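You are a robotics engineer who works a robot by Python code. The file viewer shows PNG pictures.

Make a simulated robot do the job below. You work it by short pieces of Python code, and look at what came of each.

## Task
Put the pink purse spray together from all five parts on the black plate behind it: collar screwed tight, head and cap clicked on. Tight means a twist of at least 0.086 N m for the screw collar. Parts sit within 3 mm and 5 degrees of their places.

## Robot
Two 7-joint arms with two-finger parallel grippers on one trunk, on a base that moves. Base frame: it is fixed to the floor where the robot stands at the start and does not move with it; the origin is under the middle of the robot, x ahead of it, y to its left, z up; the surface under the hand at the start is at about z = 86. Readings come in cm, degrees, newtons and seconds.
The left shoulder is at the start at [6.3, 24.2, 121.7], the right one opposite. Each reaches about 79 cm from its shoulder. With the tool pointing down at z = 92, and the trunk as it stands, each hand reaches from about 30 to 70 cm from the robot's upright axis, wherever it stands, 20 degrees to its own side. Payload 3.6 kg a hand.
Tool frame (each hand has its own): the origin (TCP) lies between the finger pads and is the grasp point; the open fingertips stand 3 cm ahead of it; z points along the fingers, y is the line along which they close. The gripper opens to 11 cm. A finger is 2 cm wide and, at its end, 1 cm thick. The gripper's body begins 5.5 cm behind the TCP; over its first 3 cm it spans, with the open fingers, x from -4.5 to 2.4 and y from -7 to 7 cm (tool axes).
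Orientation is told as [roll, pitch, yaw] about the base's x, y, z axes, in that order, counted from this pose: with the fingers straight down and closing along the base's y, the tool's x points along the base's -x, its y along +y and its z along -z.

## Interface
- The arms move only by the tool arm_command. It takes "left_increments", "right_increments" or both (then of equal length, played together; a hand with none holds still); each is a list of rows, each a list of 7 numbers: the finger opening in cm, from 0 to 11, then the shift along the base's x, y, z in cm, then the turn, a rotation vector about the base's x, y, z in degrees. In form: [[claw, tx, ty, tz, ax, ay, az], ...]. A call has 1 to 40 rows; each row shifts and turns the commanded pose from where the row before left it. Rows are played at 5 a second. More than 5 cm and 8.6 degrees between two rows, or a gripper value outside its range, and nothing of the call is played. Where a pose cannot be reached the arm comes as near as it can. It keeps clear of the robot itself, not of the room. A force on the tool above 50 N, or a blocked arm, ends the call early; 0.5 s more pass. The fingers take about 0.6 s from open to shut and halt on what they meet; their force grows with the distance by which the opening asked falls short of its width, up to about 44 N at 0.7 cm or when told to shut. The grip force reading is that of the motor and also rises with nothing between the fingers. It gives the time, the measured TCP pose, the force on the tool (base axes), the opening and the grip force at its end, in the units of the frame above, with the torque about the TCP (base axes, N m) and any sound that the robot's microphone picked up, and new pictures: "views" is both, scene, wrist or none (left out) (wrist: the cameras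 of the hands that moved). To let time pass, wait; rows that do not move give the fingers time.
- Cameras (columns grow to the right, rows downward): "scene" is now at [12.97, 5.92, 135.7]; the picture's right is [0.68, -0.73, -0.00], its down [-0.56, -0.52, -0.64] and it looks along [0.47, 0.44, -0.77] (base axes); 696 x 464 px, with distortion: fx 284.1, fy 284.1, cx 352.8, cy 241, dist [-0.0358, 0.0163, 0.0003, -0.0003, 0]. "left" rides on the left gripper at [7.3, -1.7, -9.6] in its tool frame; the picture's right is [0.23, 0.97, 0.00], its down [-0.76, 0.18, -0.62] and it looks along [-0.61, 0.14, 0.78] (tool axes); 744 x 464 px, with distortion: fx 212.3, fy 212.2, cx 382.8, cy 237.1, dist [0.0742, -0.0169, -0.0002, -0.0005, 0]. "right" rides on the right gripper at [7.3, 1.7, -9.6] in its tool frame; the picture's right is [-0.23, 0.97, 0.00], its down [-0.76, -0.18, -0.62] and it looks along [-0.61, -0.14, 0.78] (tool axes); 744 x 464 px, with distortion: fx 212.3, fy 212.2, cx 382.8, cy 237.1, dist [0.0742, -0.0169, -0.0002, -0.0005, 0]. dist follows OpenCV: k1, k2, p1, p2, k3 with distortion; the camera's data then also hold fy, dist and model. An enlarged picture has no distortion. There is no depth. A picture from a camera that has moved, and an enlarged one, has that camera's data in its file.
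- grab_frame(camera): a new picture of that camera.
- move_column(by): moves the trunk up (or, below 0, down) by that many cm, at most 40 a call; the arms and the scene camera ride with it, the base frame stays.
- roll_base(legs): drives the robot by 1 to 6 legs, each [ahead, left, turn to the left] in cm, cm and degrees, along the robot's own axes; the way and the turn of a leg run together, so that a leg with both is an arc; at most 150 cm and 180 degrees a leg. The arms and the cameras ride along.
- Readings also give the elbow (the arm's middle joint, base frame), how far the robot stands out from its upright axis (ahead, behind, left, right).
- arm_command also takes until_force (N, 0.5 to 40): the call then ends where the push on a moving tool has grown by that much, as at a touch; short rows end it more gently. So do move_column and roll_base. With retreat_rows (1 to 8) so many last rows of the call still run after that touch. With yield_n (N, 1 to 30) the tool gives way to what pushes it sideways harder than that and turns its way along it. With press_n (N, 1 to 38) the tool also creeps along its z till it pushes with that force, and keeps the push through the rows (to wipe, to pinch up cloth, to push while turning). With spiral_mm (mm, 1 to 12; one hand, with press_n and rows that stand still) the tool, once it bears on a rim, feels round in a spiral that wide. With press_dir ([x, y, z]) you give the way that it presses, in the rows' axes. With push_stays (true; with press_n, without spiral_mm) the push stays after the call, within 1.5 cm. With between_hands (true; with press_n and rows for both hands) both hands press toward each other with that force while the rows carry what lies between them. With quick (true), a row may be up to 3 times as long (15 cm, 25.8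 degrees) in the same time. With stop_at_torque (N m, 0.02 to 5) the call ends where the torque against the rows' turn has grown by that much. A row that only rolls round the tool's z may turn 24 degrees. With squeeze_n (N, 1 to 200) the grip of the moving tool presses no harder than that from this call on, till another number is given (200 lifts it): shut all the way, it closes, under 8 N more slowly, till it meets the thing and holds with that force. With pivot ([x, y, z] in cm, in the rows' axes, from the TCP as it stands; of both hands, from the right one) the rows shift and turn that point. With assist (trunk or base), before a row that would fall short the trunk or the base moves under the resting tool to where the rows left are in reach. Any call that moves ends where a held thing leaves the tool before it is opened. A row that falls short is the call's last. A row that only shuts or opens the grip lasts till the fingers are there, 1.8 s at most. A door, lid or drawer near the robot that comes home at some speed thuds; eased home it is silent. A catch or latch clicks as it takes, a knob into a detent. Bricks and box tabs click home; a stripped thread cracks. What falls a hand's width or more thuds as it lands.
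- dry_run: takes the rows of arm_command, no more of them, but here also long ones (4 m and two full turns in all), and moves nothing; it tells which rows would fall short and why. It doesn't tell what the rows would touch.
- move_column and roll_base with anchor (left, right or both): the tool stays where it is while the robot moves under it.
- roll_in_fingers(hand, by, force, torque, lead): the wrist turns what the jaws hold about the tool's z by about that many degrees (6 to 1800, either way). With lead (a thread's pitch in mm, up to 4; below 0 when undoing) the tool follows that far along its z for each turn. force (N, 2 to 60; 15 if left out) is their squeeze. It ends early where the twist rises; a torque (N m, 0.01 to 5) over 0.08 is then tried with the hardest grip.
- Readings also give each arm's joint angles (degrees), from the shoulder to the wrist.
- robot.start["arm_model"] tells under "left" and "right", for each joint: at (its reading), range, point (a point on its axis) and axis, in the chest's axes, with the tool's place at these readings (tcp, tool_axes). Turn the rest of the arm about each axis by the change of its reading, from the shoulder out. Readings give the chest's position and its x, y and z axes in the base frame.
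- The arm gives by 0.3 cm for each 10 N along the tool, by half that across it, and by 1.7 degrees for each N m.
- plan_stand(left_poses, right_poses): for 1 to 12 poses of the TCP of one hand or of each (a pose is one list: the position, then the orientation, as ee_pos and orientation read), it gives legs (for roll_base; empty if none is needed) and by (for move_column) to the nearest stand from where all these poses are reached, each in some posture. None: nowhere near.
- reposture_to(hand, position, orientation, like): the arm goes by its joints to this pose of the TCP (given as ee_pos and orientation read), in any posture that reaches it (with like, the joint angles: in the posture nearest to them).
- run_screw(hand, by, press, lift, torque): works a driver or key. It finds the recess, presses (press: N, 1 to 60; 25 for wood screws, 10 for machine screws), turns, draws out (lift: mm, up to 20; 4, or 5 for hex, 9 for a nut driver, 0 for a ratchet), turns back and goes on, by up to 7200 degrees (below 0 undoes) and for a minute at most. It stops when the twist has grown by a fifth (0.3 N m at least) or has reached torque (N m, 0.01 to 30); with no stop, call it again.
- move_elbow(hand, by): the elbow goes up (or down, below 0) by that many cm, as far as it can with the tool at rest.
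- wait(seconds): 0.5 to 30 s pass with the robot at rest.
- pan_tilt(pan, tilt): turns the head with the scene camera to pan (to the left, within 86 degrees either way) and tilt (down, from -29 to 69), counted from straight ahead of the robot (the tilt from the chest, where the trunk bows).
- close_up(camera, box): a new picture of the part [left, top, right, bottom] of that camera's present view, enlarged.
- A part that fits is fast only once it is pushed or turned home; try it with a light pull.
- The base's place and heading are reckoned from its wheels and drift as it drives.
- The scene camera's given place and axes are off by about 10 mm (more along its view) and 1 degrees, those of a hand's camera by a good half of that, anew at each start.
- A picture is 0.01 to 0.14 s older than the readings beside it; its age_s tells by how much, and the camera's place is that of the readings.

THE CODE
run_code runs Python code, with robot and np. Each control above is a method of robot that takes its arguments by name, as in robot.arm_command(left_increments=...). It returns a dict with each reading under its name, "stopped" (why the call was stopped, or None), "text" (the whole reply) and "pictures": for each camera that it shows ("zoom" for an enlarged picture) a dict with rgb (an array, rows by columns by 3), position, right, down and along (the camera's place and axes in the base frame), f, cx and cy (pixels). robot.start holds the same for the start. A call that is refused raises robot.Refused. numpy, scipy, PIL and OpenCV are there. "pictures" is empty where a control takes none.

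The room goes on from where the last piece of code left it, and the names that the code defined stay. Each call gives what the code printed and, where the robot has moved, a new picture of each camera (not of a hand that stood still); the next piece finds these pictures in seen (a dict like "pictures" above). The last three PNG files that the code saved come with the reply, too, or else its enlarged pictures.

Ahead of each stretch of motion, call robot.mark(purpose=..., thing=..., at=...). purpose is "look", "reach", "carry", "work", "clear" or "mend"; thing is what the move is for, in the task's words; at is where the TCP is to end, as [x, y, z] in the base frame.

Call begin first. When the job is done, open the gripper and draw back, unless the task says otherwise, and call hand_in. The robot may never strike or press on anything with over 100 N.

Request:
begin()

```text
The code runs in /workdir/runs/start0.
clock: 0.0
left_ee_pos: [31.56, 47.47, 114.64]
left_orientation: [0.0, -0.1, 0.1]
left_contact_force: [-0.2, -0.3, -0.4]
left_torque: [-0.01, 0.02, 0.02]
left_gripper_width: 11.0
left_grip_force: 0.1
left_joint angles: [24.4, 128.3, -22.2, 117.0, 148.9, -88.2, 34.7]
left_elbow: [3.43, 49.06, 140.06]
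right_ee_pos: [34.82, 0.39, 119.72]
right_orientation: [0.0, 0.1, -0.1]
right_contact_force: [0.6, -0.6, -0.6]
right_torque: [0.0, 0.01, -0.01]
right_gripper_width: 10.99
right_grip_force: 0.0
right_joint angles: [128.0, 13.2, -90.2, 104.7, -93.5, 108.1, -123.4]
right_elbow: [32.78, -28.65, 137.86]
trunk travel left (down, up): [-33.2, 43.1]
robot x, y, heading: [0.15, 0.03, -0.2]
stands out: [41.4, 31.6, 56.3, 33.3]
chest position: [4.45, 0.02, 121.75]
chest axes: [[0.9927, 0.0, -0.1207], [0.0, 1.0, -0.0002], [0.1207, 0.0002, 0.9927]]
head pan, tilt: [43.0, 50.1]
at 0 s; pictures: scene, right, left
```

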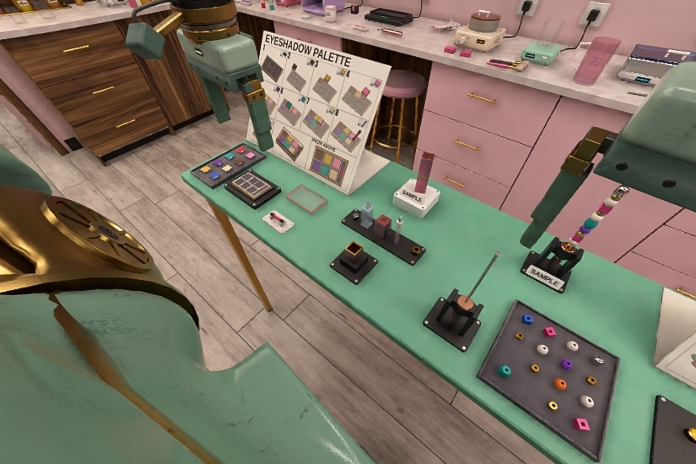

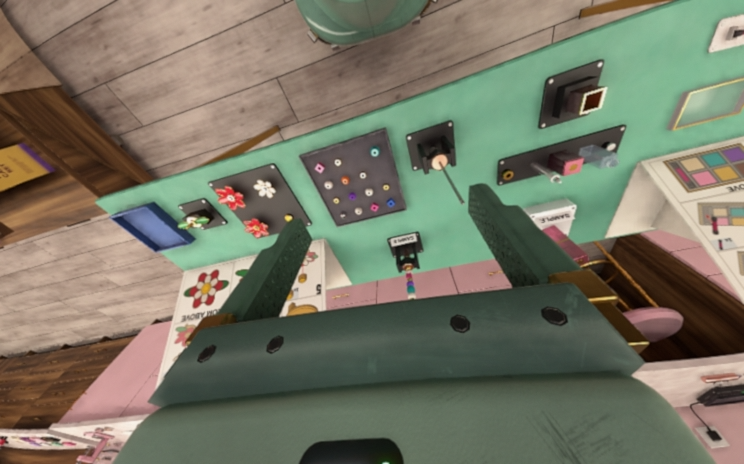

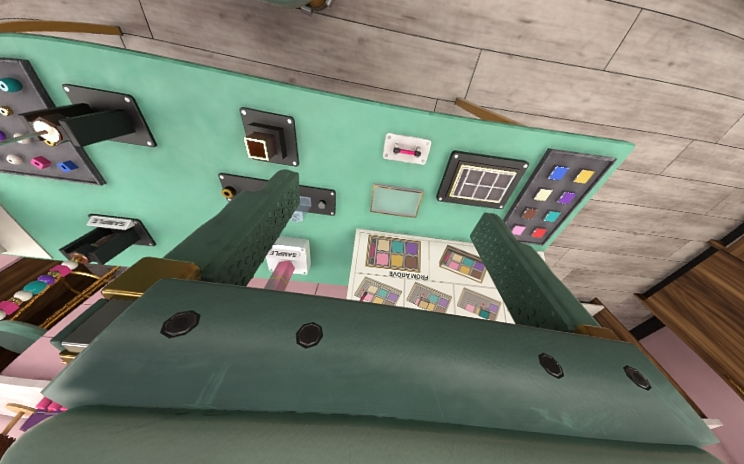

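```python
from PIL import Image
import cv2
print(robot.start.keys())
print(robot.start['arm_model'])
def save(p,name):
    Image.fromarray(p['rgb']).save(name)
r=robot.close_up(camera='scene',box=[320,180,440,290]); z1=r['pictures']['zoom']; save(z1,'z1.png'); print({k:v for k,v in z1.items() if k!='rgb'}, z1['rgb'].shape)
r=robot.close_up(camera='scene',box=[380,140,460,220]); z2=r['pictures']['zoom']; save(z2,'z2.png')
r=robot.close_up(camera='right',box=[490,50,640,200]); z3=r['pictures']['zoom']; save(z3,'z3.png')
```

```text
dict_keys(['stopped', 'text', 'clock', 'left_ee_pos', 'left_orientation', 'left_contact_force', 'left_torque', 'left_gripper_width', 'left_grip_force', 'left_joint angles', 'left_elbow', 'right_ee_pos', 'right_orientation', 'right_contact_force', 'right_torque', 'right_gripper_width', 'right_grip_force', 'right_joint angles', 'right_elbow', 'trunk travel left (down, up)', 'robot x, y, heading', 'stands out', 'chest position', 'chest axes', 'head pan, tilt', 'pictures', 'arm_model'])
{'left': {'at': [24.4, 128.31, -22.24, 117.03, 148.91, -88.24, 34.71], 'range': [[-66.0, 170.0], [-23.0, 147.0], [-147.0, 147.0], [2.0, 144.0], [-164.0, 164.0], [-164.0, 164.0], [-172.0, 172.0]], 'point': [[1.95, 17.34, 0.03], [1.95, 24.15, 0.03], [-0.45, 31.49, 5.31], [-3.23, 49.31, 17.97], [6.38, 50.3, 18.14], [25.51, 47.41, 15.08], [26.17, 47.41, 9.62]], 'axis': [[0.0, -1.0, -0.0002], [0.9105, -0.0001, 0.4135], [0.2564, -0.7846, -0.5646], [-0.0443, 0.5739, -0.8177], [-0.9766, 0.1475, 0.1565], [-0.5497, -0.712, 0.4369], [-0.1207, -0.0002, 0.9927]], 'slides': [False, False, False, False, False, False, False], 'tcp': [27.8, 47.41, -3.78], 'tool_axes': [[-0.9927, -0.0001, -0.1207], [-0.0001, 1.0, 0.0002], [0.1207, 0.0002, -0.9927]]}, 'right': {'at': [128.02, 13.2, -90.21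, 104.7, -93.51, 108.12, -123.41], 'range': [[-66.0, 170.0], [-23.0, 147.0], [-147.0, 147.0], [2.0, 144.0], [-164.0, 164.0], [-164.0, 164.0], [-172.0, 172.0]], 'point': [[1.95, -17.39, 0.02], [1.95, -24.2, 0.02], [9.13, -26.33, 5.63], [26.4, -28.49, 19.13], [28.53, -19.2, 20.76], [28.17, 0.38, 20.39], [28.83, 0.38, 14.93]], 'axis': [[0.0, -1.0, -0.0002], [0.6162, 0.0002, -0.7876], [0.7668, -0.2285, 0.5998], [-0.6155, 0.0034, 0.7881], [-0.0184, 0.9997, -0.0187], [-0.6576, 0.4774, -0.5828], [0.1198, 0.0006, -0.9928]], 'slides': [False, False, False, False, False, False, False], 'tcp': [30.45, 0.39, 1.53], 'tool_axes': [[-0.9928, 0.0003, -0.1198], [0.0002, 1.0, 0.0006], [0.1198, 0.0006, -0.9928]]}}
{'position': array([ 12.97,   5.92, 135.7 ]), 'right': array([ 6.817e-01, -7.316e-01, -1.000e-04]), 'down': array([-0.5618, -0.5234, -0.6407]), 'along': array([ 0.4686,  0.4368, -0.7678]), 'f': 1181.4, 'cx': 233.8, 'cy': 255.1, 'age_s': 0.015} (460, 696, 3)
at 0 s; pictures: z1.png, z2.png, z3.png
```

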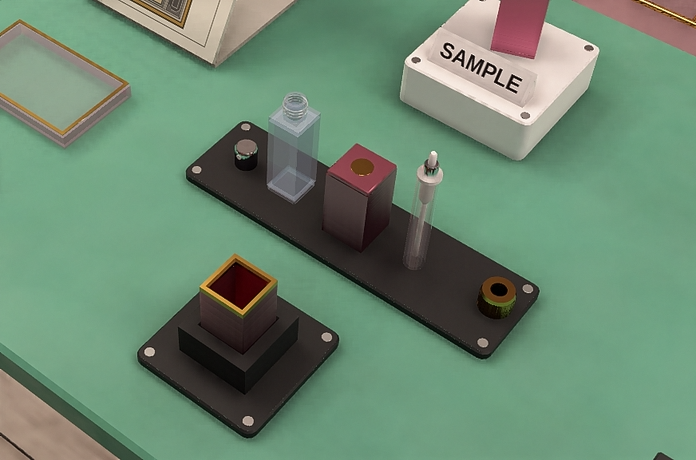

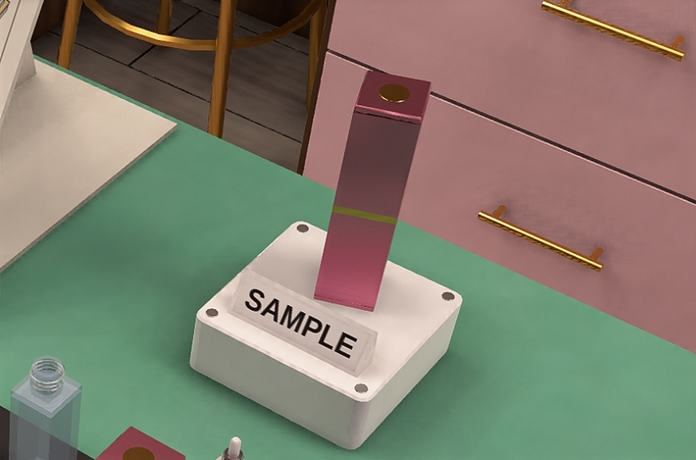

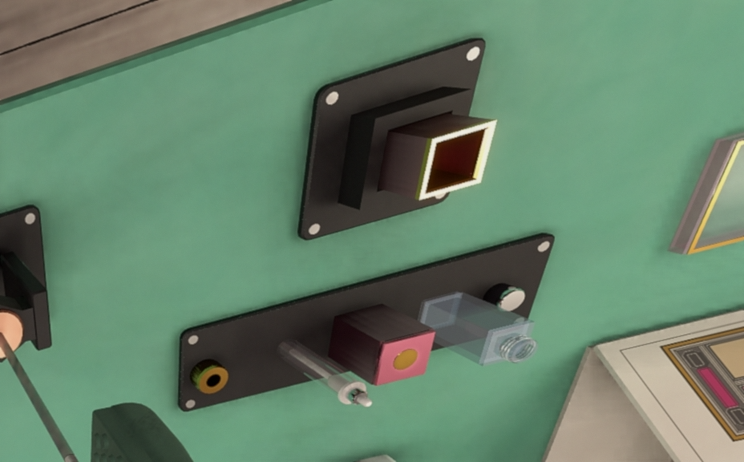

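```python
Z={}
def zoom(cam,box,name,scale=1):
    r=robot.close_up(camera=cam,box=box); z=r['pictures']['zoom']; Z[name]=z
    im=Image.fromarray(z['rgb'])
    if scale!=1: im=im.resize((int(im.width*scale),int(im.height*scale)),Image.LANCZOS)
    im.save(name+'.png'); print(name,{k:(np.round(v,4).tolist()) for k,v in z.items() if k!='rgb'}, z['rgb'].shape)
    return z
Z['z1']=z1;Z['z2']=z2;Z['z3']=z3
zoom('scene',[345,195,420,245],'s1',2)
zoom('scene',[322,236,394,284],'s2',2)
zoom('scene',[370,212,440,266],'s3',2)
```

```text
s1 {'position': [12.97, 5.92, 135.7], 'right': [0.6817, -0.7316, -0.0001], 'down': [-0.5618, -0.5234, -0.6407], 'along': [0.4686, 0.4368, -0.7678], 'f': 2605.1, 'cx': 74.4, 'cy': 422.7, 'age_s': 0.015} (460, 696, 3)
s2 {'position': [12.97, 5.92, 135.7], 'right': [0.6817, -0.7316, -0.0001], 'down': [-0.5618, -0.5234, -0.6407], 'along': [0.4686, 0.4368, -0.7678], 'f': 2721.4, 'cx': 297.9, 'cy': 47.5, 'age_s': 0.015} (460, 696, 3)
s3 {'position': [12.97, 5.92, 135.7], 'right': [0.6817, -0.7316, -0.0001], 'down': [-0.5618, -0.5234, -0.6407], 'along': [0.4686, 0.4368, -0.7678], 'f': 2407.6, 'cx': -96.2, 'cy': 246.9, 'age_s': 0.015} (460, 696, 3)
at 0 s; pictures: s1.png, s2.png, s3.png
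```

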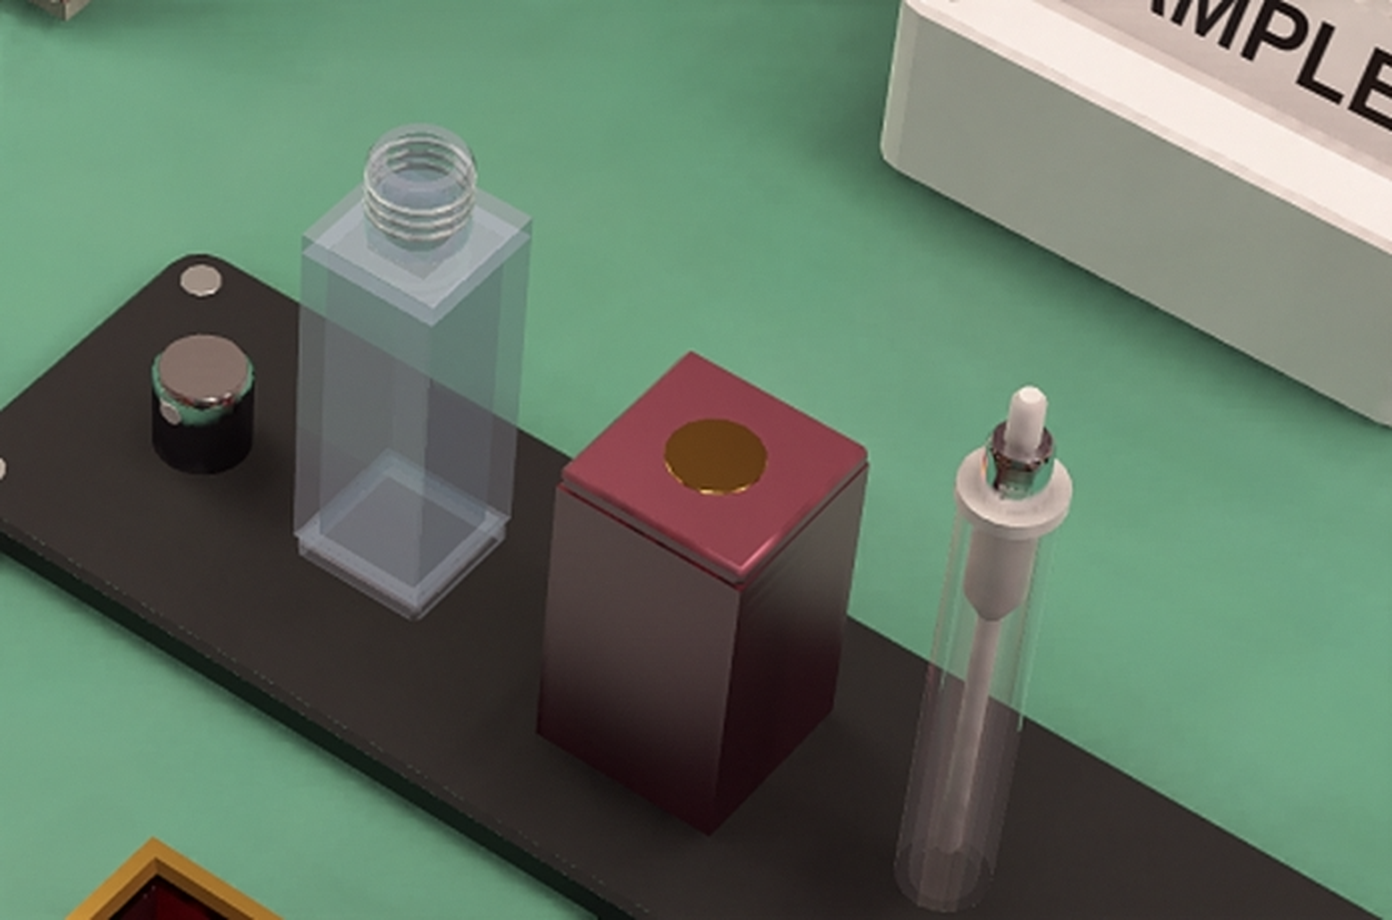

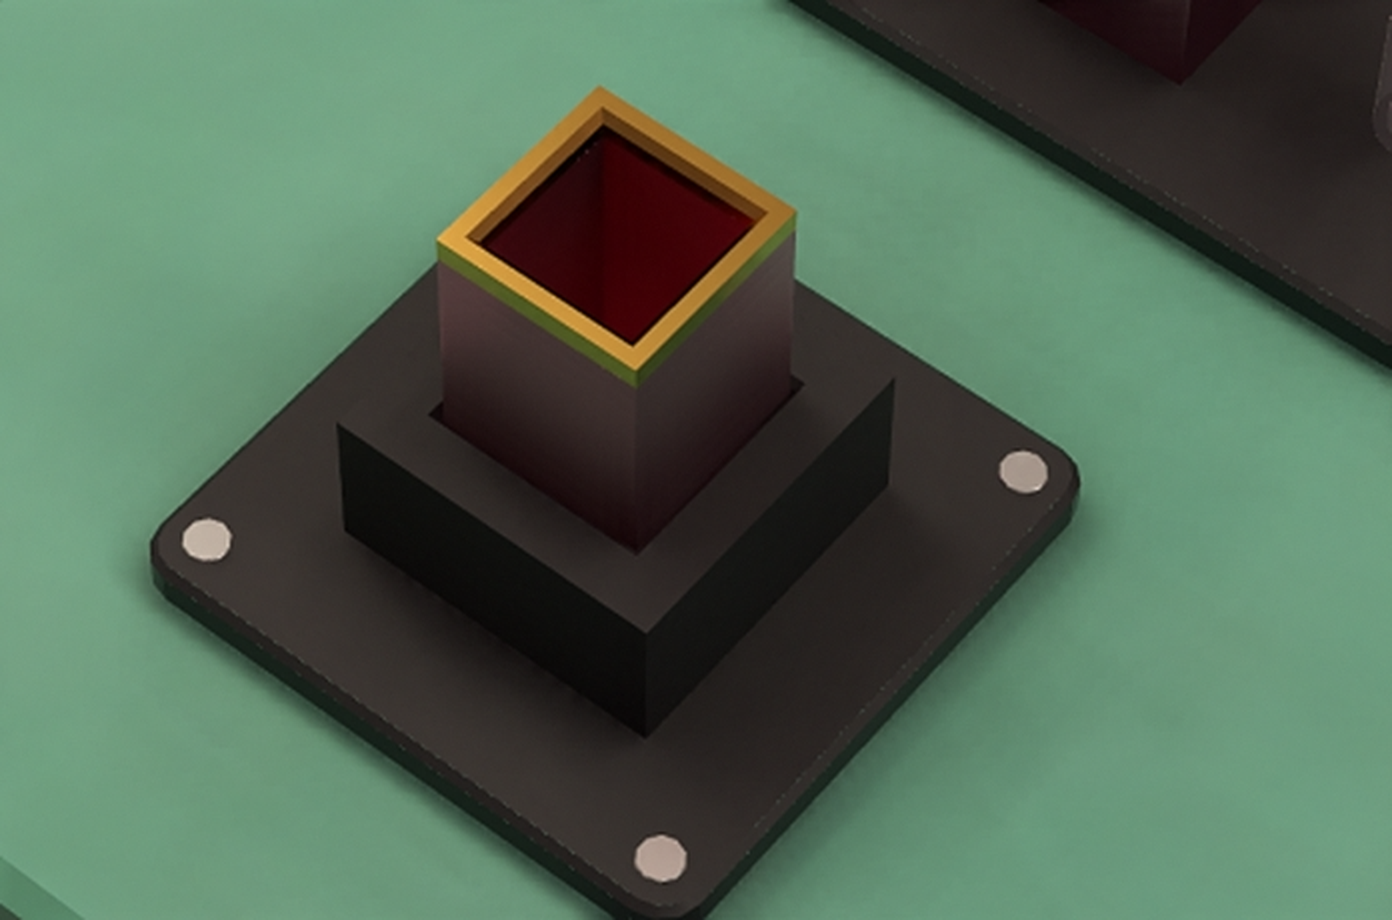

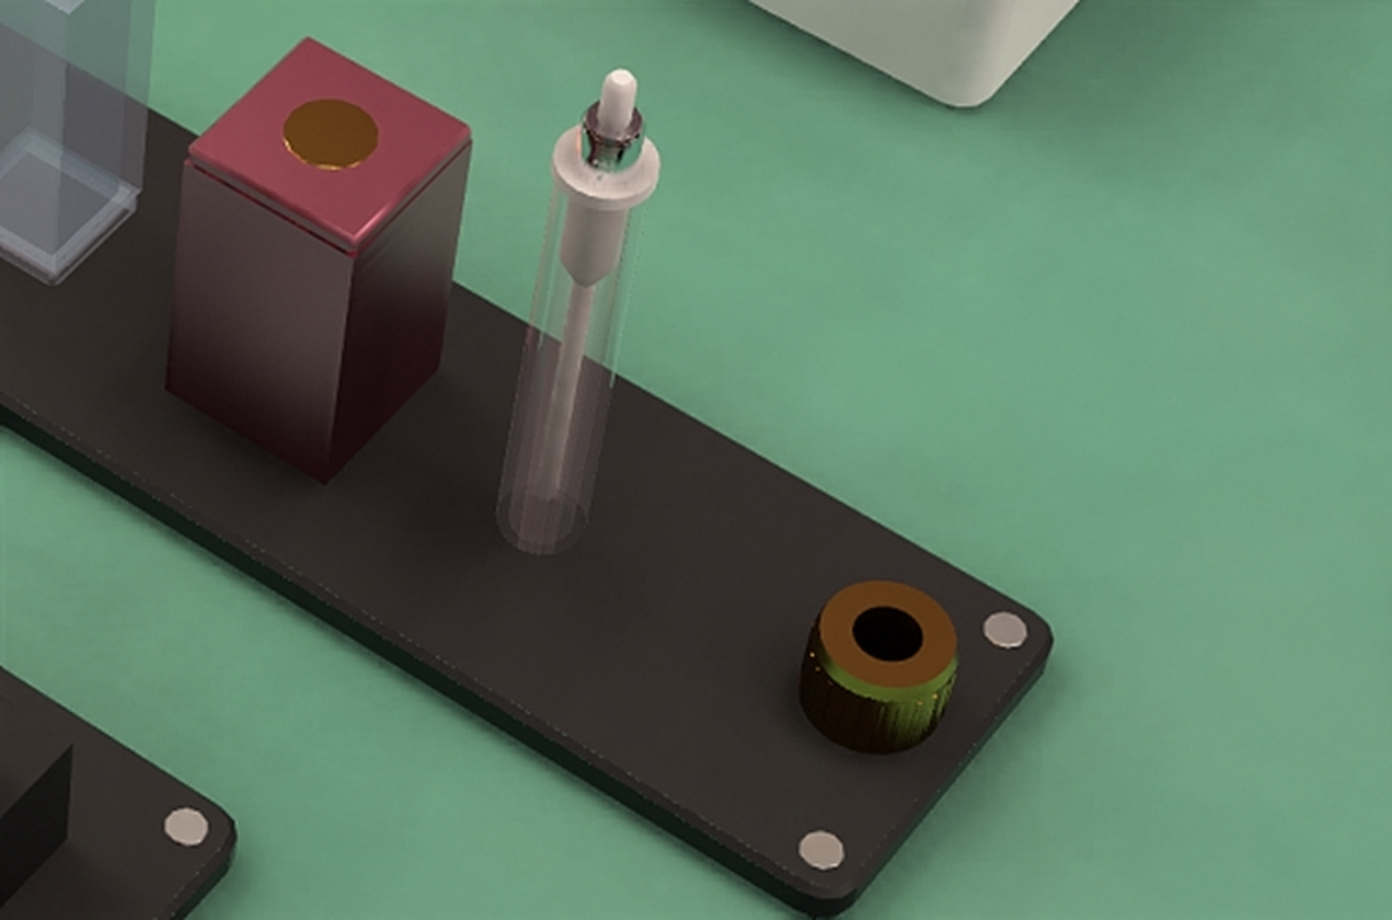

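```python
zoom('left',[210,95,340,225],'l1',2)
zoom('right',[525,52,635,132],'r1',2)
zoom('right',[492,115,632,195],'r2',2)
```

```text
l1 {'position': [24.21, 45.64, 124.14], 'right': [-0.2279, 0.9737, -0.0004], 'down': [0.7611, 0.1784, 0.6236], 'along': [0.6072, 0.1418, -0.7818], 'f': 776.7, 'cx': 751.6, 'cy': 504.2, 'age_s': 0.041} (462, 744, 3)
r1 {'position': [27.6, 1.99, 129.31], 'right': [0.2273, 0.9738, -0.0004], 'down': [0.7619, -0.1776, 0.6228], 'along': [0.6064, -0.1418, -0.7825], 'f': 1280.8, 'cx': -744.2, 'cy': 1053.8, 'age_s': 0.038} (462, 744, 3)
r2 {'position': [27.6, 1.99, 129.31], 'right': [0.2273, 0.9738, -0.0004], 'down': [0.7619, -0.1776, 0.6228], 'along': [0.6064, -0.1418, -0.7825], 'f': 1227.9, 'cx': -610.1, 'cy': 686.2, 'age_s': 0.038} (462, 744, 3)
at 0 s; pictures: l1.png, r1.png, r2.png
```

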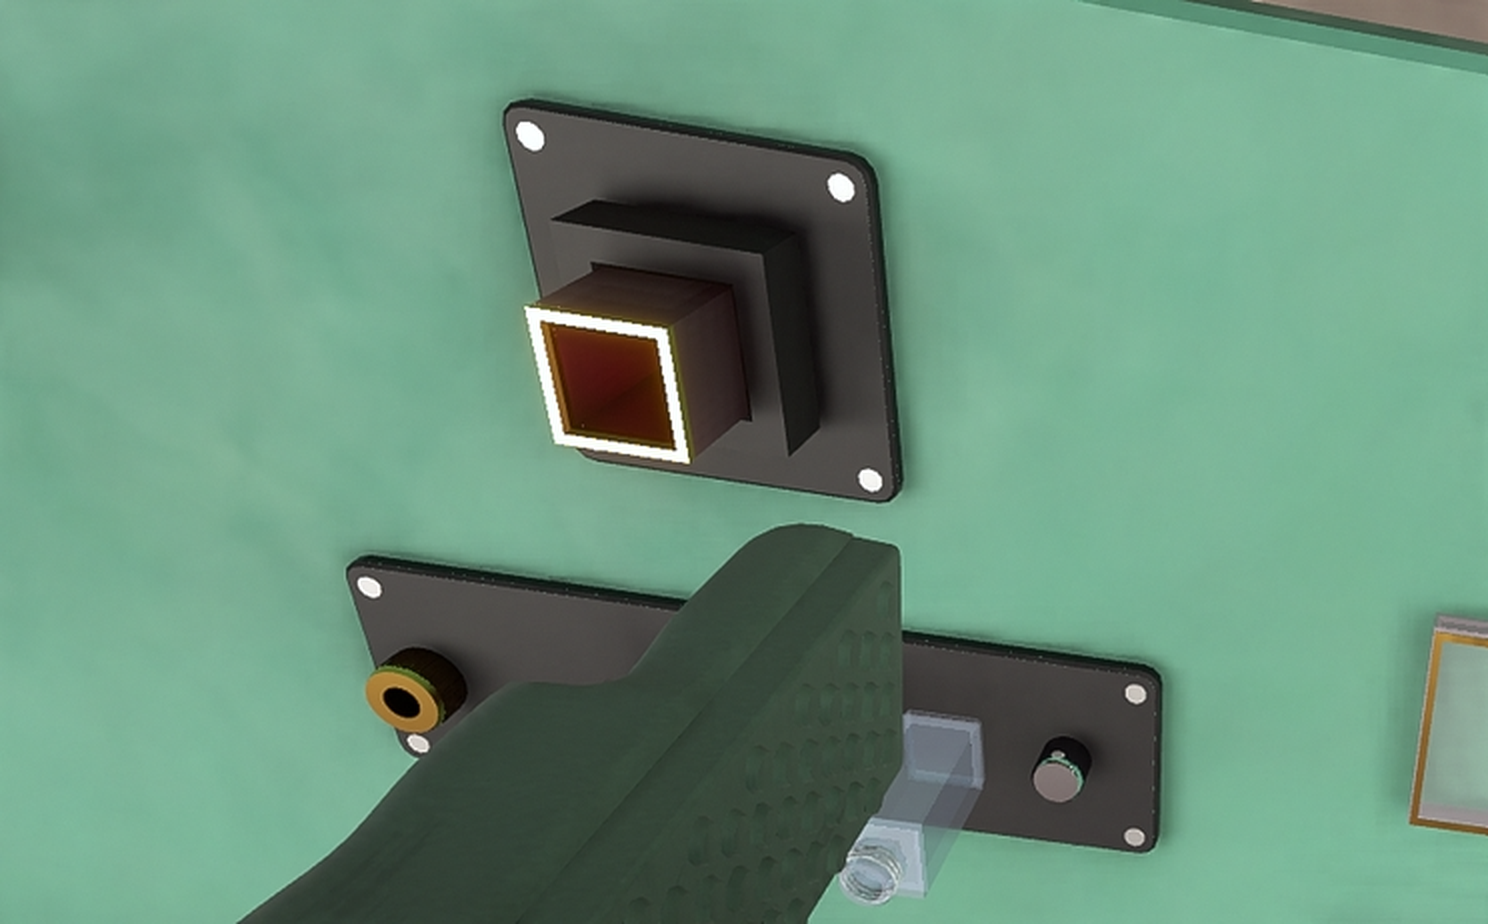

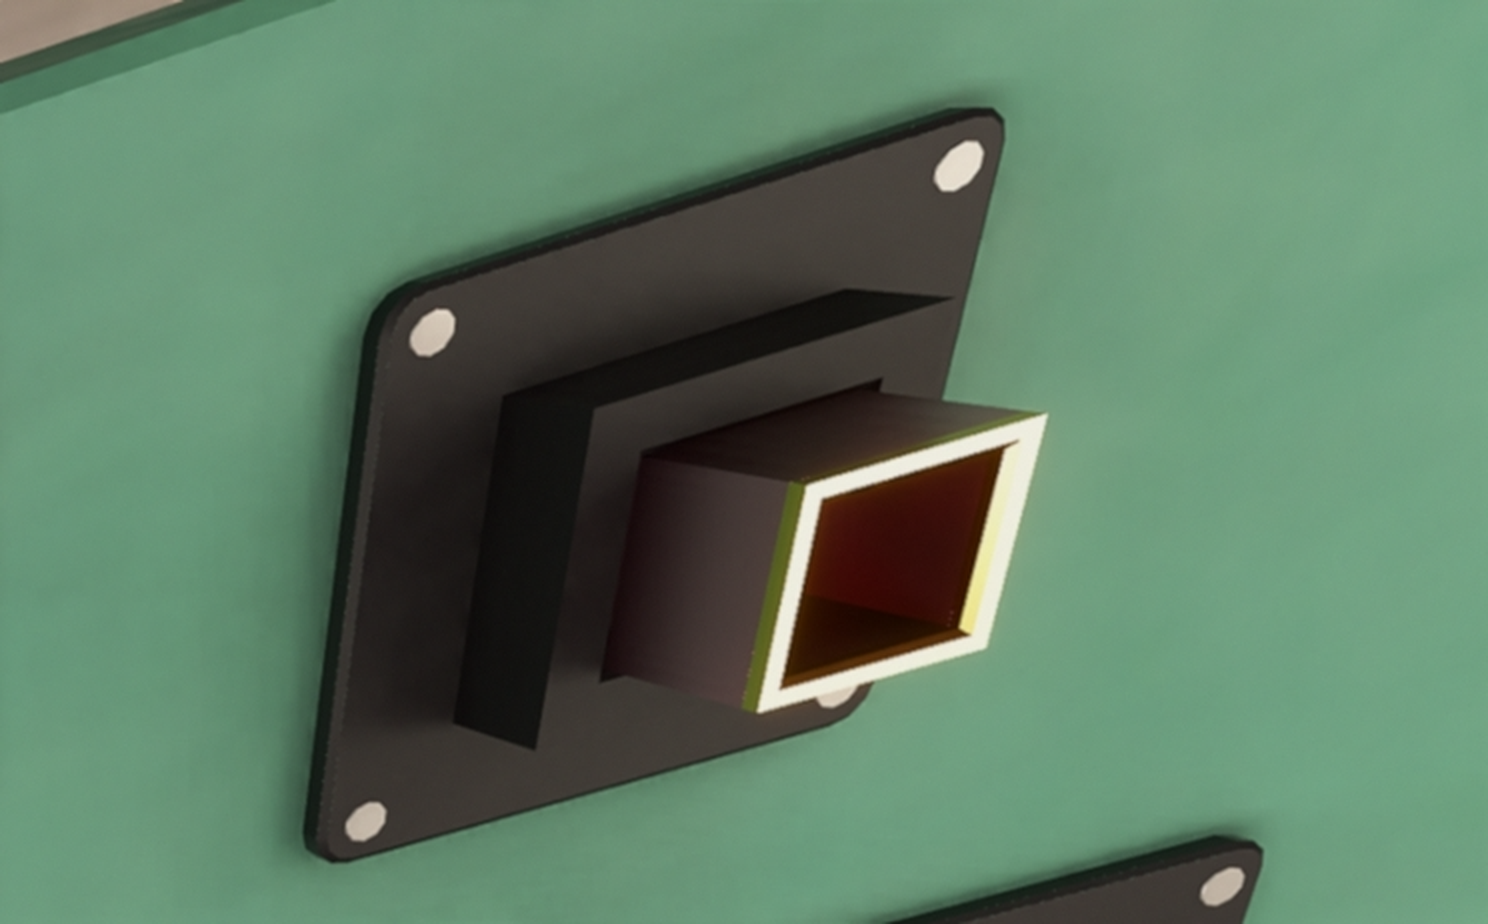

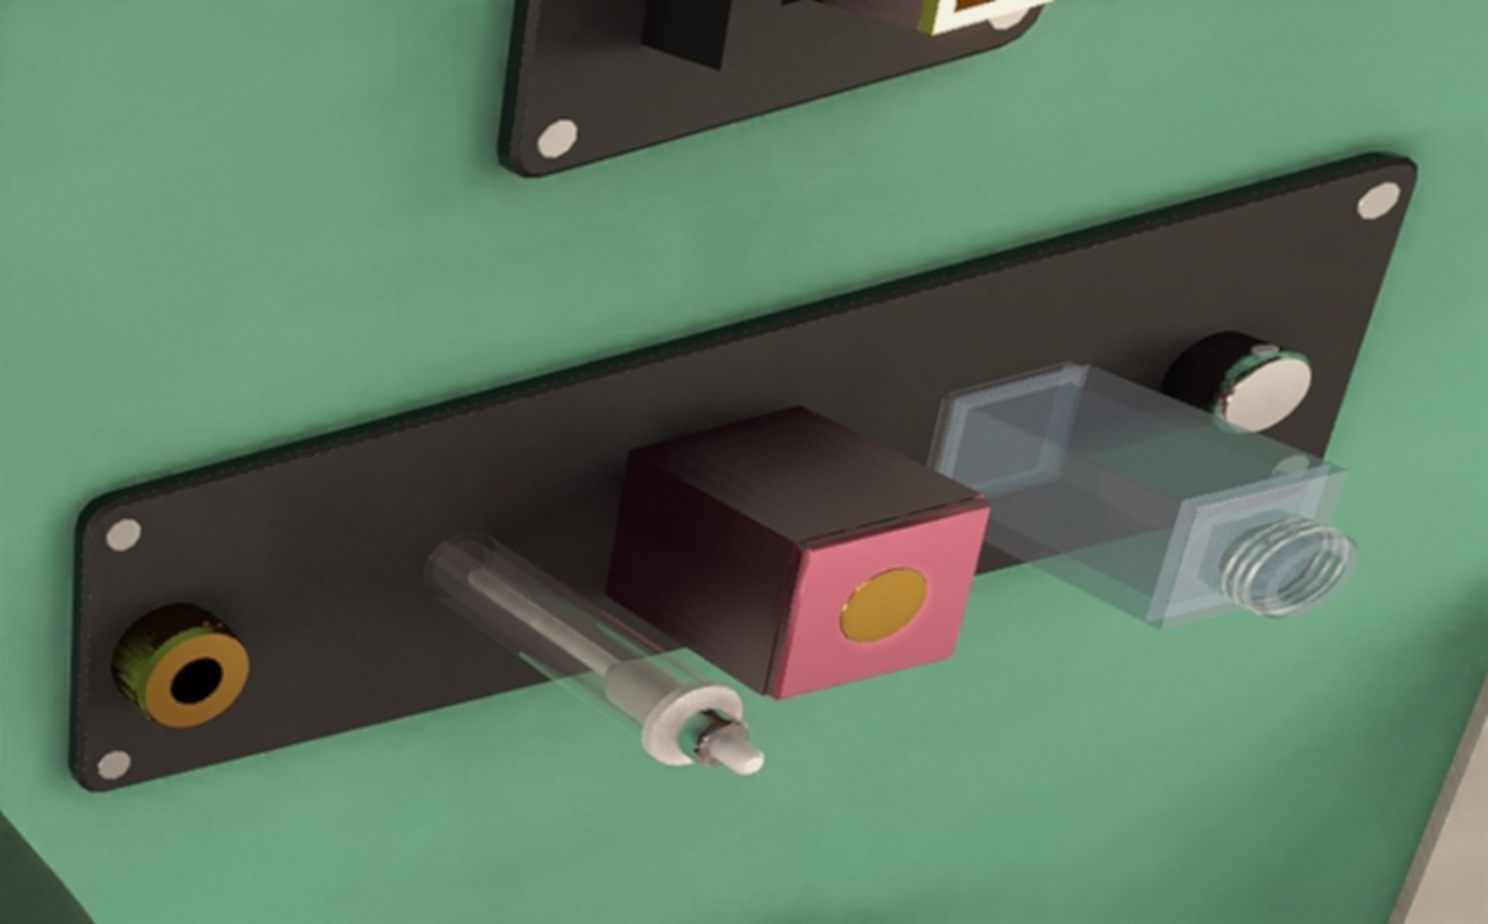

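```python
from scipy.spatial.transform import Rotation as Rot
from scipy.optimize import least_squares
np.set_printoptions(precision=3,suppress=True,linewidth=160)
CAM={'z1':'scene','z2':'scene','z3':'right','s1':'scene','s2':'scene','s3':'scene','l1':'left','r1':'right','r2':'right'}
SC={k:2 for k in CAM}; SC['z1']=SC['z2']=SC['z3']=1
OBS={
'hNL':{'s2':(207,539),'l1':(841,187),'r1':(959,166)},
'hNR':{'s2':(660,858),'l1':(530,136),'r1':(432,332)},
'hFR':{'s2':(1023,471),'r1':(366,821),'s3':(186,827),'r2':(557,138)},
'pNL':{'z1':(197,170),'l1':(1135,693),'r2':(1378,200),'r1':(1222,886)},
'pFL':{'s1':(201,280),'l1':(1134,837)},
'pNR':{'s3':(821,850),'l1':(369,587),'r2':(123,535)},
'pFR':{'s3':(1005,630),'l1':(418,743),'r2':(114,765)},
'cNL':{'s2':(437,239),'l1':(671,328),'r1':(1047,414)},
'cNR':{'s2':(637,371),'l1':(526,307),'r1':(806,486)},
'cFR':{'s2':(797,211),'l1':(555,443),'r1':(757,713)},
'cFL':{'s2':(600,86),'l1':(689,462),'r1':(985,647)},
'iNL':{'s2':(466,237),'r1':(1019,441)},
'iNR':{'s2':(633,346),'r1':(822,499)},
'iFR':{'s2':(768,213),'r1':(780,689)},
'iFL':{'s2':(603,108),'r1':(972,634)},
'kdisc':{'s1':(716,456),'r2':(884,605)},
'kbNL':{'s1':(537,733),'r2':(799,407)},
'kbNR':{'s1':(709,835),'r2':(629,452)},
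'kbFR':{'s1':(833,712),'r2':(607,594)},
'kNL':{'s1':(562,470),'r2':(990,505)},
'kNR':{'s1':(741,572),'r2':(805,548)},
'kFR':{'s1':(868,450),'r2':(778,699)},
'kFL':{'s1':(691,351),'r2':(952,657)},
'vNL':{'s1':(302,236),'r2':(1345,468),'l1':(921,825)},
'vNR':{'s1':(432,306),'r2':(1192,502)},
'vFR':{'s1':(532,218),'r2':(1160,628)},
'vtop':{'s1':(421,166),'r2':(1303,570),'l1':(870,877)},
'head':{'s1':(203,367),'r2':(1267,394),'l1':(1056,780)},
'collar':{'s3':(888,633),'r2':(197,680),'l1':(402,702)},
'ptip':{'s1':(1029,394),'r2':(750,761)},
}
cams=['scene','left','right']
def campose(name,E):
    z=Z[name]; e=E[CAM[name]]
    R=np.array([z['right'],z['down'],z['along']]).T
    u,s,vt=np.linalg.svd(R); R=u@vt
    return z['position']+R@e[:3], R@Rot.from_rotvec(np.radians(e[3:6])).as_matrix()
def proj(name,P,E):
    z=Z[name]; c,R=campose(name,E); q=(np.asarray(P)-c)@R; s=SC[name]
    u=z['f']*q[...,0]/q[...,2]+z['cx']; v=z['f']*q[...,1]/q[...,2]+z['cy']
    return np.stack([(u+.5)*s-.5,(v+.5)*s-.5],-1)
def ray(name,uv,E):
    z=Z[name]; c,R=campose(name,E); s=SC[name]
    d=R@np.array([((uv[0]+.5)/s-.5-z['cx'])/z['f'],((uv[1]+.5)/s-.5-z['cy'])/z['f'],1]); return c,d/np.linalg.norm(d)
def onz(name,uv,zz,E=None):
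    c,d=ray(name,uv,E or EE); return c+d*(zz-c[2])/d[2]
def tri(o,E):
    A=np.zeros((3,3));b=np.zeros(3)
    for n,uv in o.items():
        c,d=ray(n,uv,E); M=np.eye(3)-np.outer(d,d); A+=M;b+=M@c
    return np.linalg.solve(A,b)
E0={c:np.zeros(6) for c in cams}
LEVEL=[['hNL','hNR','hFR','hFL'],['pNL','pFL','pNR','pFR'],['cNL','cNR','cFR','cFL','iNL','iNR','iFR','iFL']]
def bundle(extra=None,verbose=True):
    names=[k for k in OBS if len(OBS[k])>1]
    x0=np.concatenate([np.zeros(18)]+[tri(OBS[k],E0) for k in names])
    def un(x): return {c:x[6*i:6*i+6] for i,c in enumerate(cams)},{k:x[18+3*i:21+3*i] for i,k in enumerate(names)}
    def res(x):
        E,P=un(x); r=[]
        for k in names:
            for n,uv in OBS[k].items():
                dist=np.linalg.norm(P[k]-Z[n]['position'])
                r+=list((proj(n,P[k],E)-uv)/(Z[n]['f']*SC[n])*dist/0.03)
        r+=list(E['scene']/[.7,.7,1.2,.7,.7,.7])+list(E['left']/[.35,.35,.6,.4,.4,.4])+list(E['right']/[.35,.35,.6,.4,.4,.4])
        for g in LEVEL:
            zs=np.array([P[k][2] for k in g if k in P]); r+=list((zs-zs.mean())/0.02)
        if extra: r+=list(extra(E,P))
        return np.array(r)
    s=least_squares(res,x0,loss='soft_l1'); E,P=un(s.x)
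    if verbose:
        print('cost',s.cost)
        for c in cams: print(c,E[c])
        for k in names: print(k,P[k],{n:np.round(proj(n,P[k],E)-uv,1).tolist() for n,uv in OBS[k].items()})
    return E,P
EE,PP=bundle()
```

```text
cost 21.883171626892583
scene [-0.522 -0.441  0.282 -0.417 -0.328 -0.335]
left [-0.152  0.328  0.527  0.057  0.162  0.259]
right [-0.162 -0.363 -0.689 -0.028  0.016 -0.74 ]
hNL [34.906 33.371 86.369] {'s2': [-0.2, 0.9], 'l1': [-0.1, 0.8], 'r1': [-0.1, -0.5]}
hNR [35.365 26.964 86.368] {'s2': [0.7, 0.4], 'l1': [0.1, -0.2], 'r1': [0.3, 0.2]}
hFR [41.787 27.436 86.366] {'s2': [0.8, 0.8], 'r1': [-0.0, -0.5], 's3': [0.3, 0.2], 'r2': [0.6, 0.5]}
pNL [45.639 40.572 86.327] {'z1': [-0.3, -0.4], 'l1': [-0.1, -0.6], 'r2': [-0.0, 0.8], 'r1': [-0.3, -0.5]}
pFL [50.158 40.924 86.328] {'s1': [1.4, -1.1], 'l1': [0.3, -0.9]}
pNR [47.014 21.432 86.327] {'s3': [1.4, 0.5], 'l1': [0.1, -0.2], 'r2': [0.6, 0.2]}
pFR [51.512 21.759 86.326] {'s3': [1.3, 0.2], 'l1': [0.0, 0.1], 'r2': [0.5, -0.4]}
cNL [36.907 31.638 91.439] {'s2': [-1.4, -1.1], 'l1': [-1.9, 1.0], 'r1': [0.3, -0.5]}
cNR [37.093 28.965 91.459] {'s2': [-0.1, -1.5], 'l1': [0.1, -0.3], 'r1': [-0.4, -0.1]}
cFR [39.743 29.156 91.465] {'s2': [1.4, -1.6], 'l1': [0.8, -0.9], 'r1': [-0.5, -0.1]}
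cFL [39.546 31.799 91.462] {'s2': [0.0, -1.0], 'l1': [0.4, -0.5], 'r1': [-0.4, 0.1]}
iNL [37.141 31.396 91.454] {'s2': [2.2, -0.3], 'r1': [0.3, -0.3]}
iNR [37.289 29.208 91.457] {'s2': [-0.4, -0.9], 'r1': [-0.3, -0.2]}
iFR [39.502 29.369 91.457] {'s2': [-0.4, -1.0], 'r1': [-0.3, -0.2]}
iFL [39.344 31.582 91.458] {'s2': [-1.2, -1.1], 'r1': [-0.5, -0.1]}
kdisc [48.488 31.116 91.211] {'s1': [-0.0, -0.6], 'r2': [-0.2, -0.2]}
kbNL [47.186 32.411 86.273] {'s1': [-0.1, -1.1], 'r2': [-0.3, -0.3]}
kbNR [47.399 29.796 86.243] {'s1': [-0.1, -0.4], 'r2': [-0.1, -0.1]}
kbFR [49.891 29.869 86.447] {'s1': [-0.2, -2.4], 'r2': [-0.6, -0.5]}
kNL [47.228 32.408 90.992] {'s1': [-0.0, -0.1], 'r2': [-0.0, -0.0]}
kNR [47.324 29.763 91.063] {'s1': [0.2, 3.1], 'r2': [0.6, 0.6]}
kFR [49.804 29.885 91.237] {'s1': [-0.1, -2.9], 'r2': [-0.6, -0.7]}
kFL [49.696 32.493 91.136] {'s1': [-0.0, -1.2], 'r2': [-0.3, -0.3]}
vNL [47.234 36.621 91.979] {'s1': [-1.0, 2.2], 'r2': [0.0, -0.2], 'l1': [-0.2, 1.9]}
vNR [47.323 34.595 91.984] {'s1': [0.1, 9.9], 'r2': [0.6, 0.8]}
vFR [49.334 34.771 92.06 ] {'s1': [0.0, 0.5], 'r2': [0.1, 0.1]}
vtop [48.255 35.718 92.982] {'s1': [-4.3, 3.9], 'r2': [0.0, 0.5], 'l1': [-0.3, 0.8]}
head [47.991 38.903 87.613] {'s1': [-0.2, 1.6], 'r2': [0.3, 0.4], 'l1': [-0.0, 0.0]}
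collar [49.411 22.416 87.627] {'s3': [-0.6, 1.3], 'r2': [0.2, 0.5], 'l1': [-0.1, 0.1]}
ptip [48.736 27.253 94.701] {'s1': [0.1, 4.4], 'r2': [0.7, 0.9]}
at 0 s; pictures: none, as the robot has not moved
```

```python
def zoom(cam,box,name,scale=2):
    r=robot.close_up(camera=cam,box=[int(b) for b in box]); z=r['pictures']['zoom']; Z[name]=z; CAM[name]=cam; SC[name]=scale
    z['state']={k:r.get(k) for k in ['left_ee_pos','left_orientation','left_gripper_width']}
    im=Image.fromarray(z['rgb'])
    if scale!=1: im=im.resize((int(im.width*scale),int(im.height*scale)),Image.LANCZOS)
    im.save(name+'.png'); print(name,z['f'],z['state'])
    return z
zoom('left',[180,160,330,290],'lf1')
zoom('left',[455,200,605,330],'lf2')
zoom('scene',[180,60,300,160],'sf1')
```

```text
lf1 762.7 {'left_ee_pos': None, 'left_orientation': None, 'left_gripper_width': None}
lf2 766.3 {'left_ee_pos': None, 'left_orientation': None, 'left_gripper_width': None}
sf1 1266.8 {'left_ee_pos': None, 'left_orientation': None, 'left_gripper_width': None}
at 0 s; pictures: lf1.png, lf2.png, sf1.png
```

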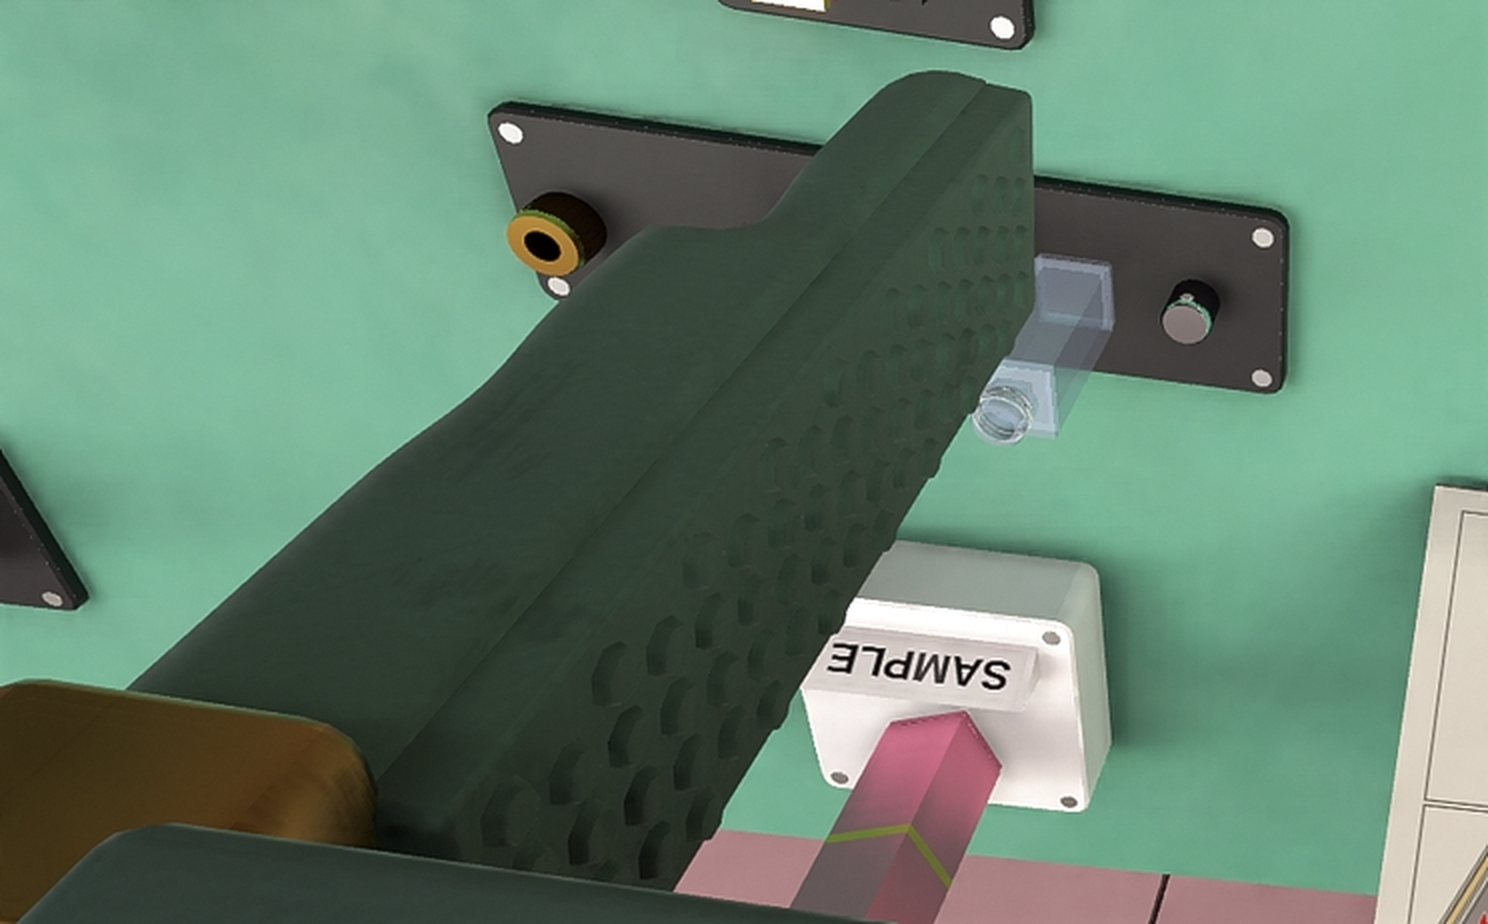

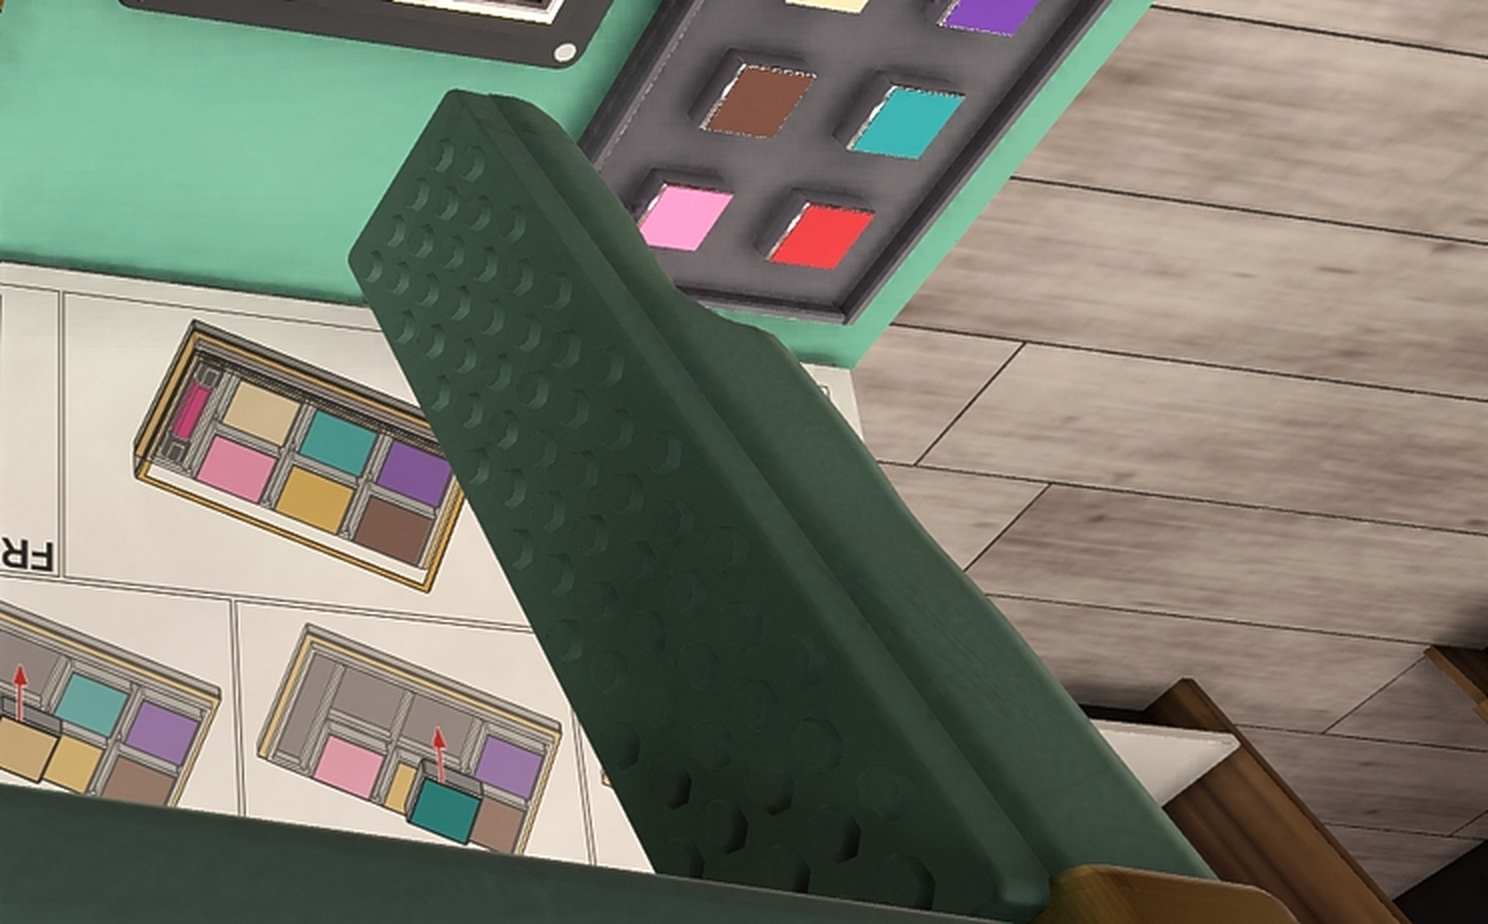

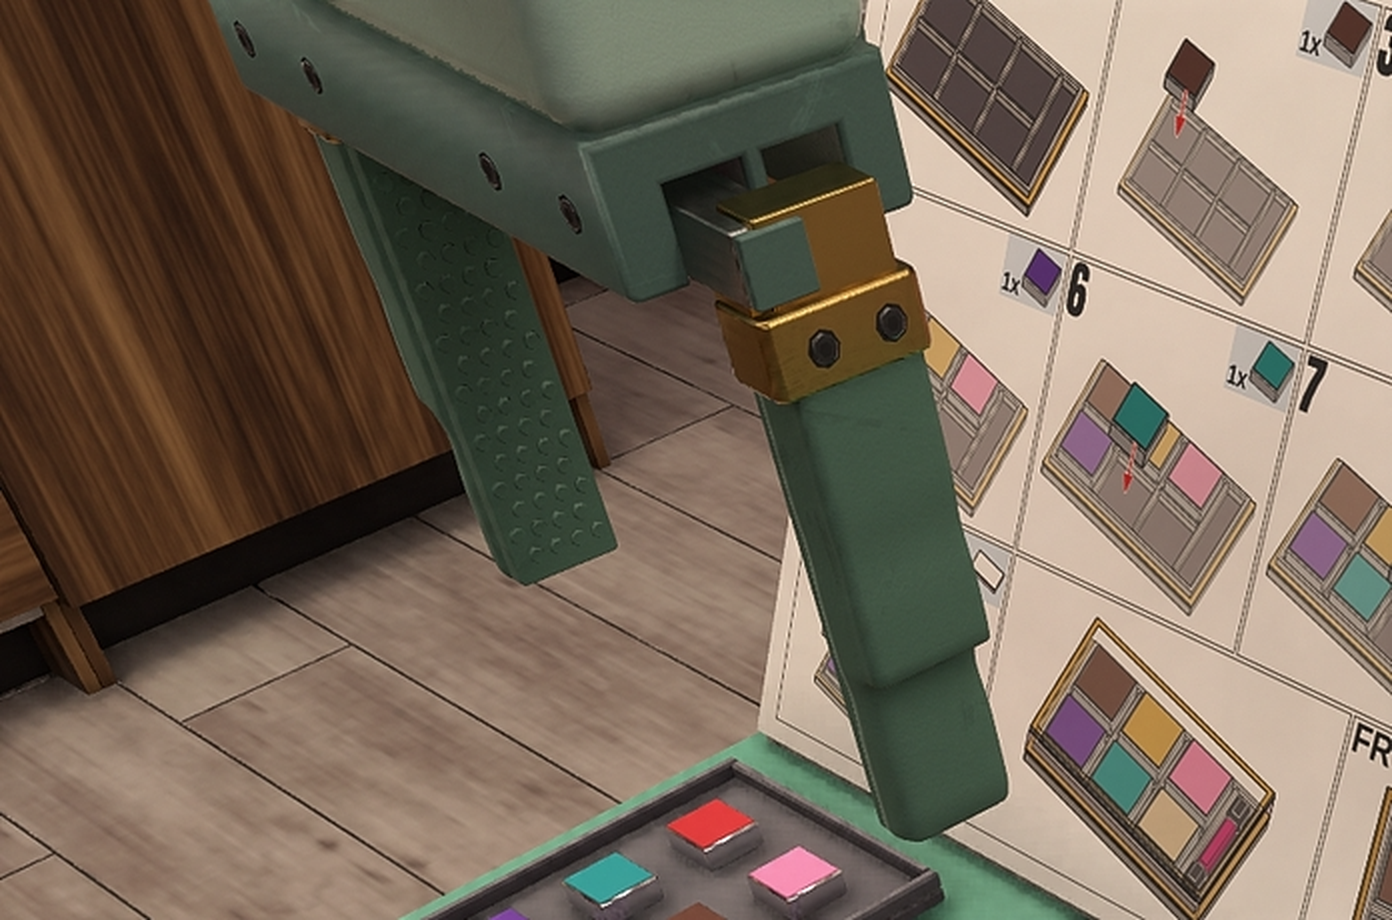

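```python
R0=np.diag([-1.,1,-1])
def toolR(o): return Rot.from_euler('xyz',o,degrees=True).as_matrix()@R0
ST=dict(robot.start)
def tcp(): return np.array(ST['left_ee_pos'],float)
for k in Z: Z[k]['tcp']=tcp(); Z[k]['ori']=np.array(ST['left_orientation']); Z[k]['w']=11.0
def tool_on_y(name,uv,y,E):
    c,d=ray(name,uv,E); R=toolR(Z[name]['ori']); c=(c-Z[name]['tcp'])@R; d=d@R
    return c+d*(y-c[1])/d[1]
for E in (E0,EE):
    for n,uv,y in [('lf1',(1031,95),-5.5),('lf1',(1034,305),-5.5),('lf2',(449,91),5.5),('lf2',(348,260),5.5),('sf1',(525,586),5.5),('sf1',(619,548),5.5)]:
        print(n,tool_on_y(n,uv,y,E))
print((Z['lf1']['position']-tcp())@toolR(ST['left_orientation']))
for yaw in (4.1,-85.9,94.1):
    d=np.array([48.25,35.7,99])-tcp()
    rows=[[4,*d,0,0,yaw],[4,0,0,-4.6,0,0,0],[4,0,0,7,0,0,0],[4,-10,-5.3,0,0,0,0],[4,0,0,-7,0,0,0],[4,11,-8,-5,0,0,0]]
    print(yaw,robot.dry_run(left_increments=rows)['text'])
```

```text
lf1 [ 1.407 -5.5    2.74 ]
lf1 [-0.639 -5.5    2.765]
lf2 [2.113 5.5   1.288]
lf2 [0.319 5.5   1.252]
sf1 [0.571 5.5   2.467]
sf1 [-1.403  5.5    2.474]
lf1 [ 0.784 -5.5    3.083]
lf1 [-1.271 -5.5    3.101]
lf2 [1.537 5.5   1.437]
lf2 [-0.255  5.5    1.409]
sf1 [1.355 5.5   2.319]
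sf1 [-0.579  5.5    2.33 ]
[ 7.337 -1.817 -9.513]
4.1 every row is in reach
-85.9 every row is in reach
94.1 every row is in reach
at 0 s; pictures: scene
```

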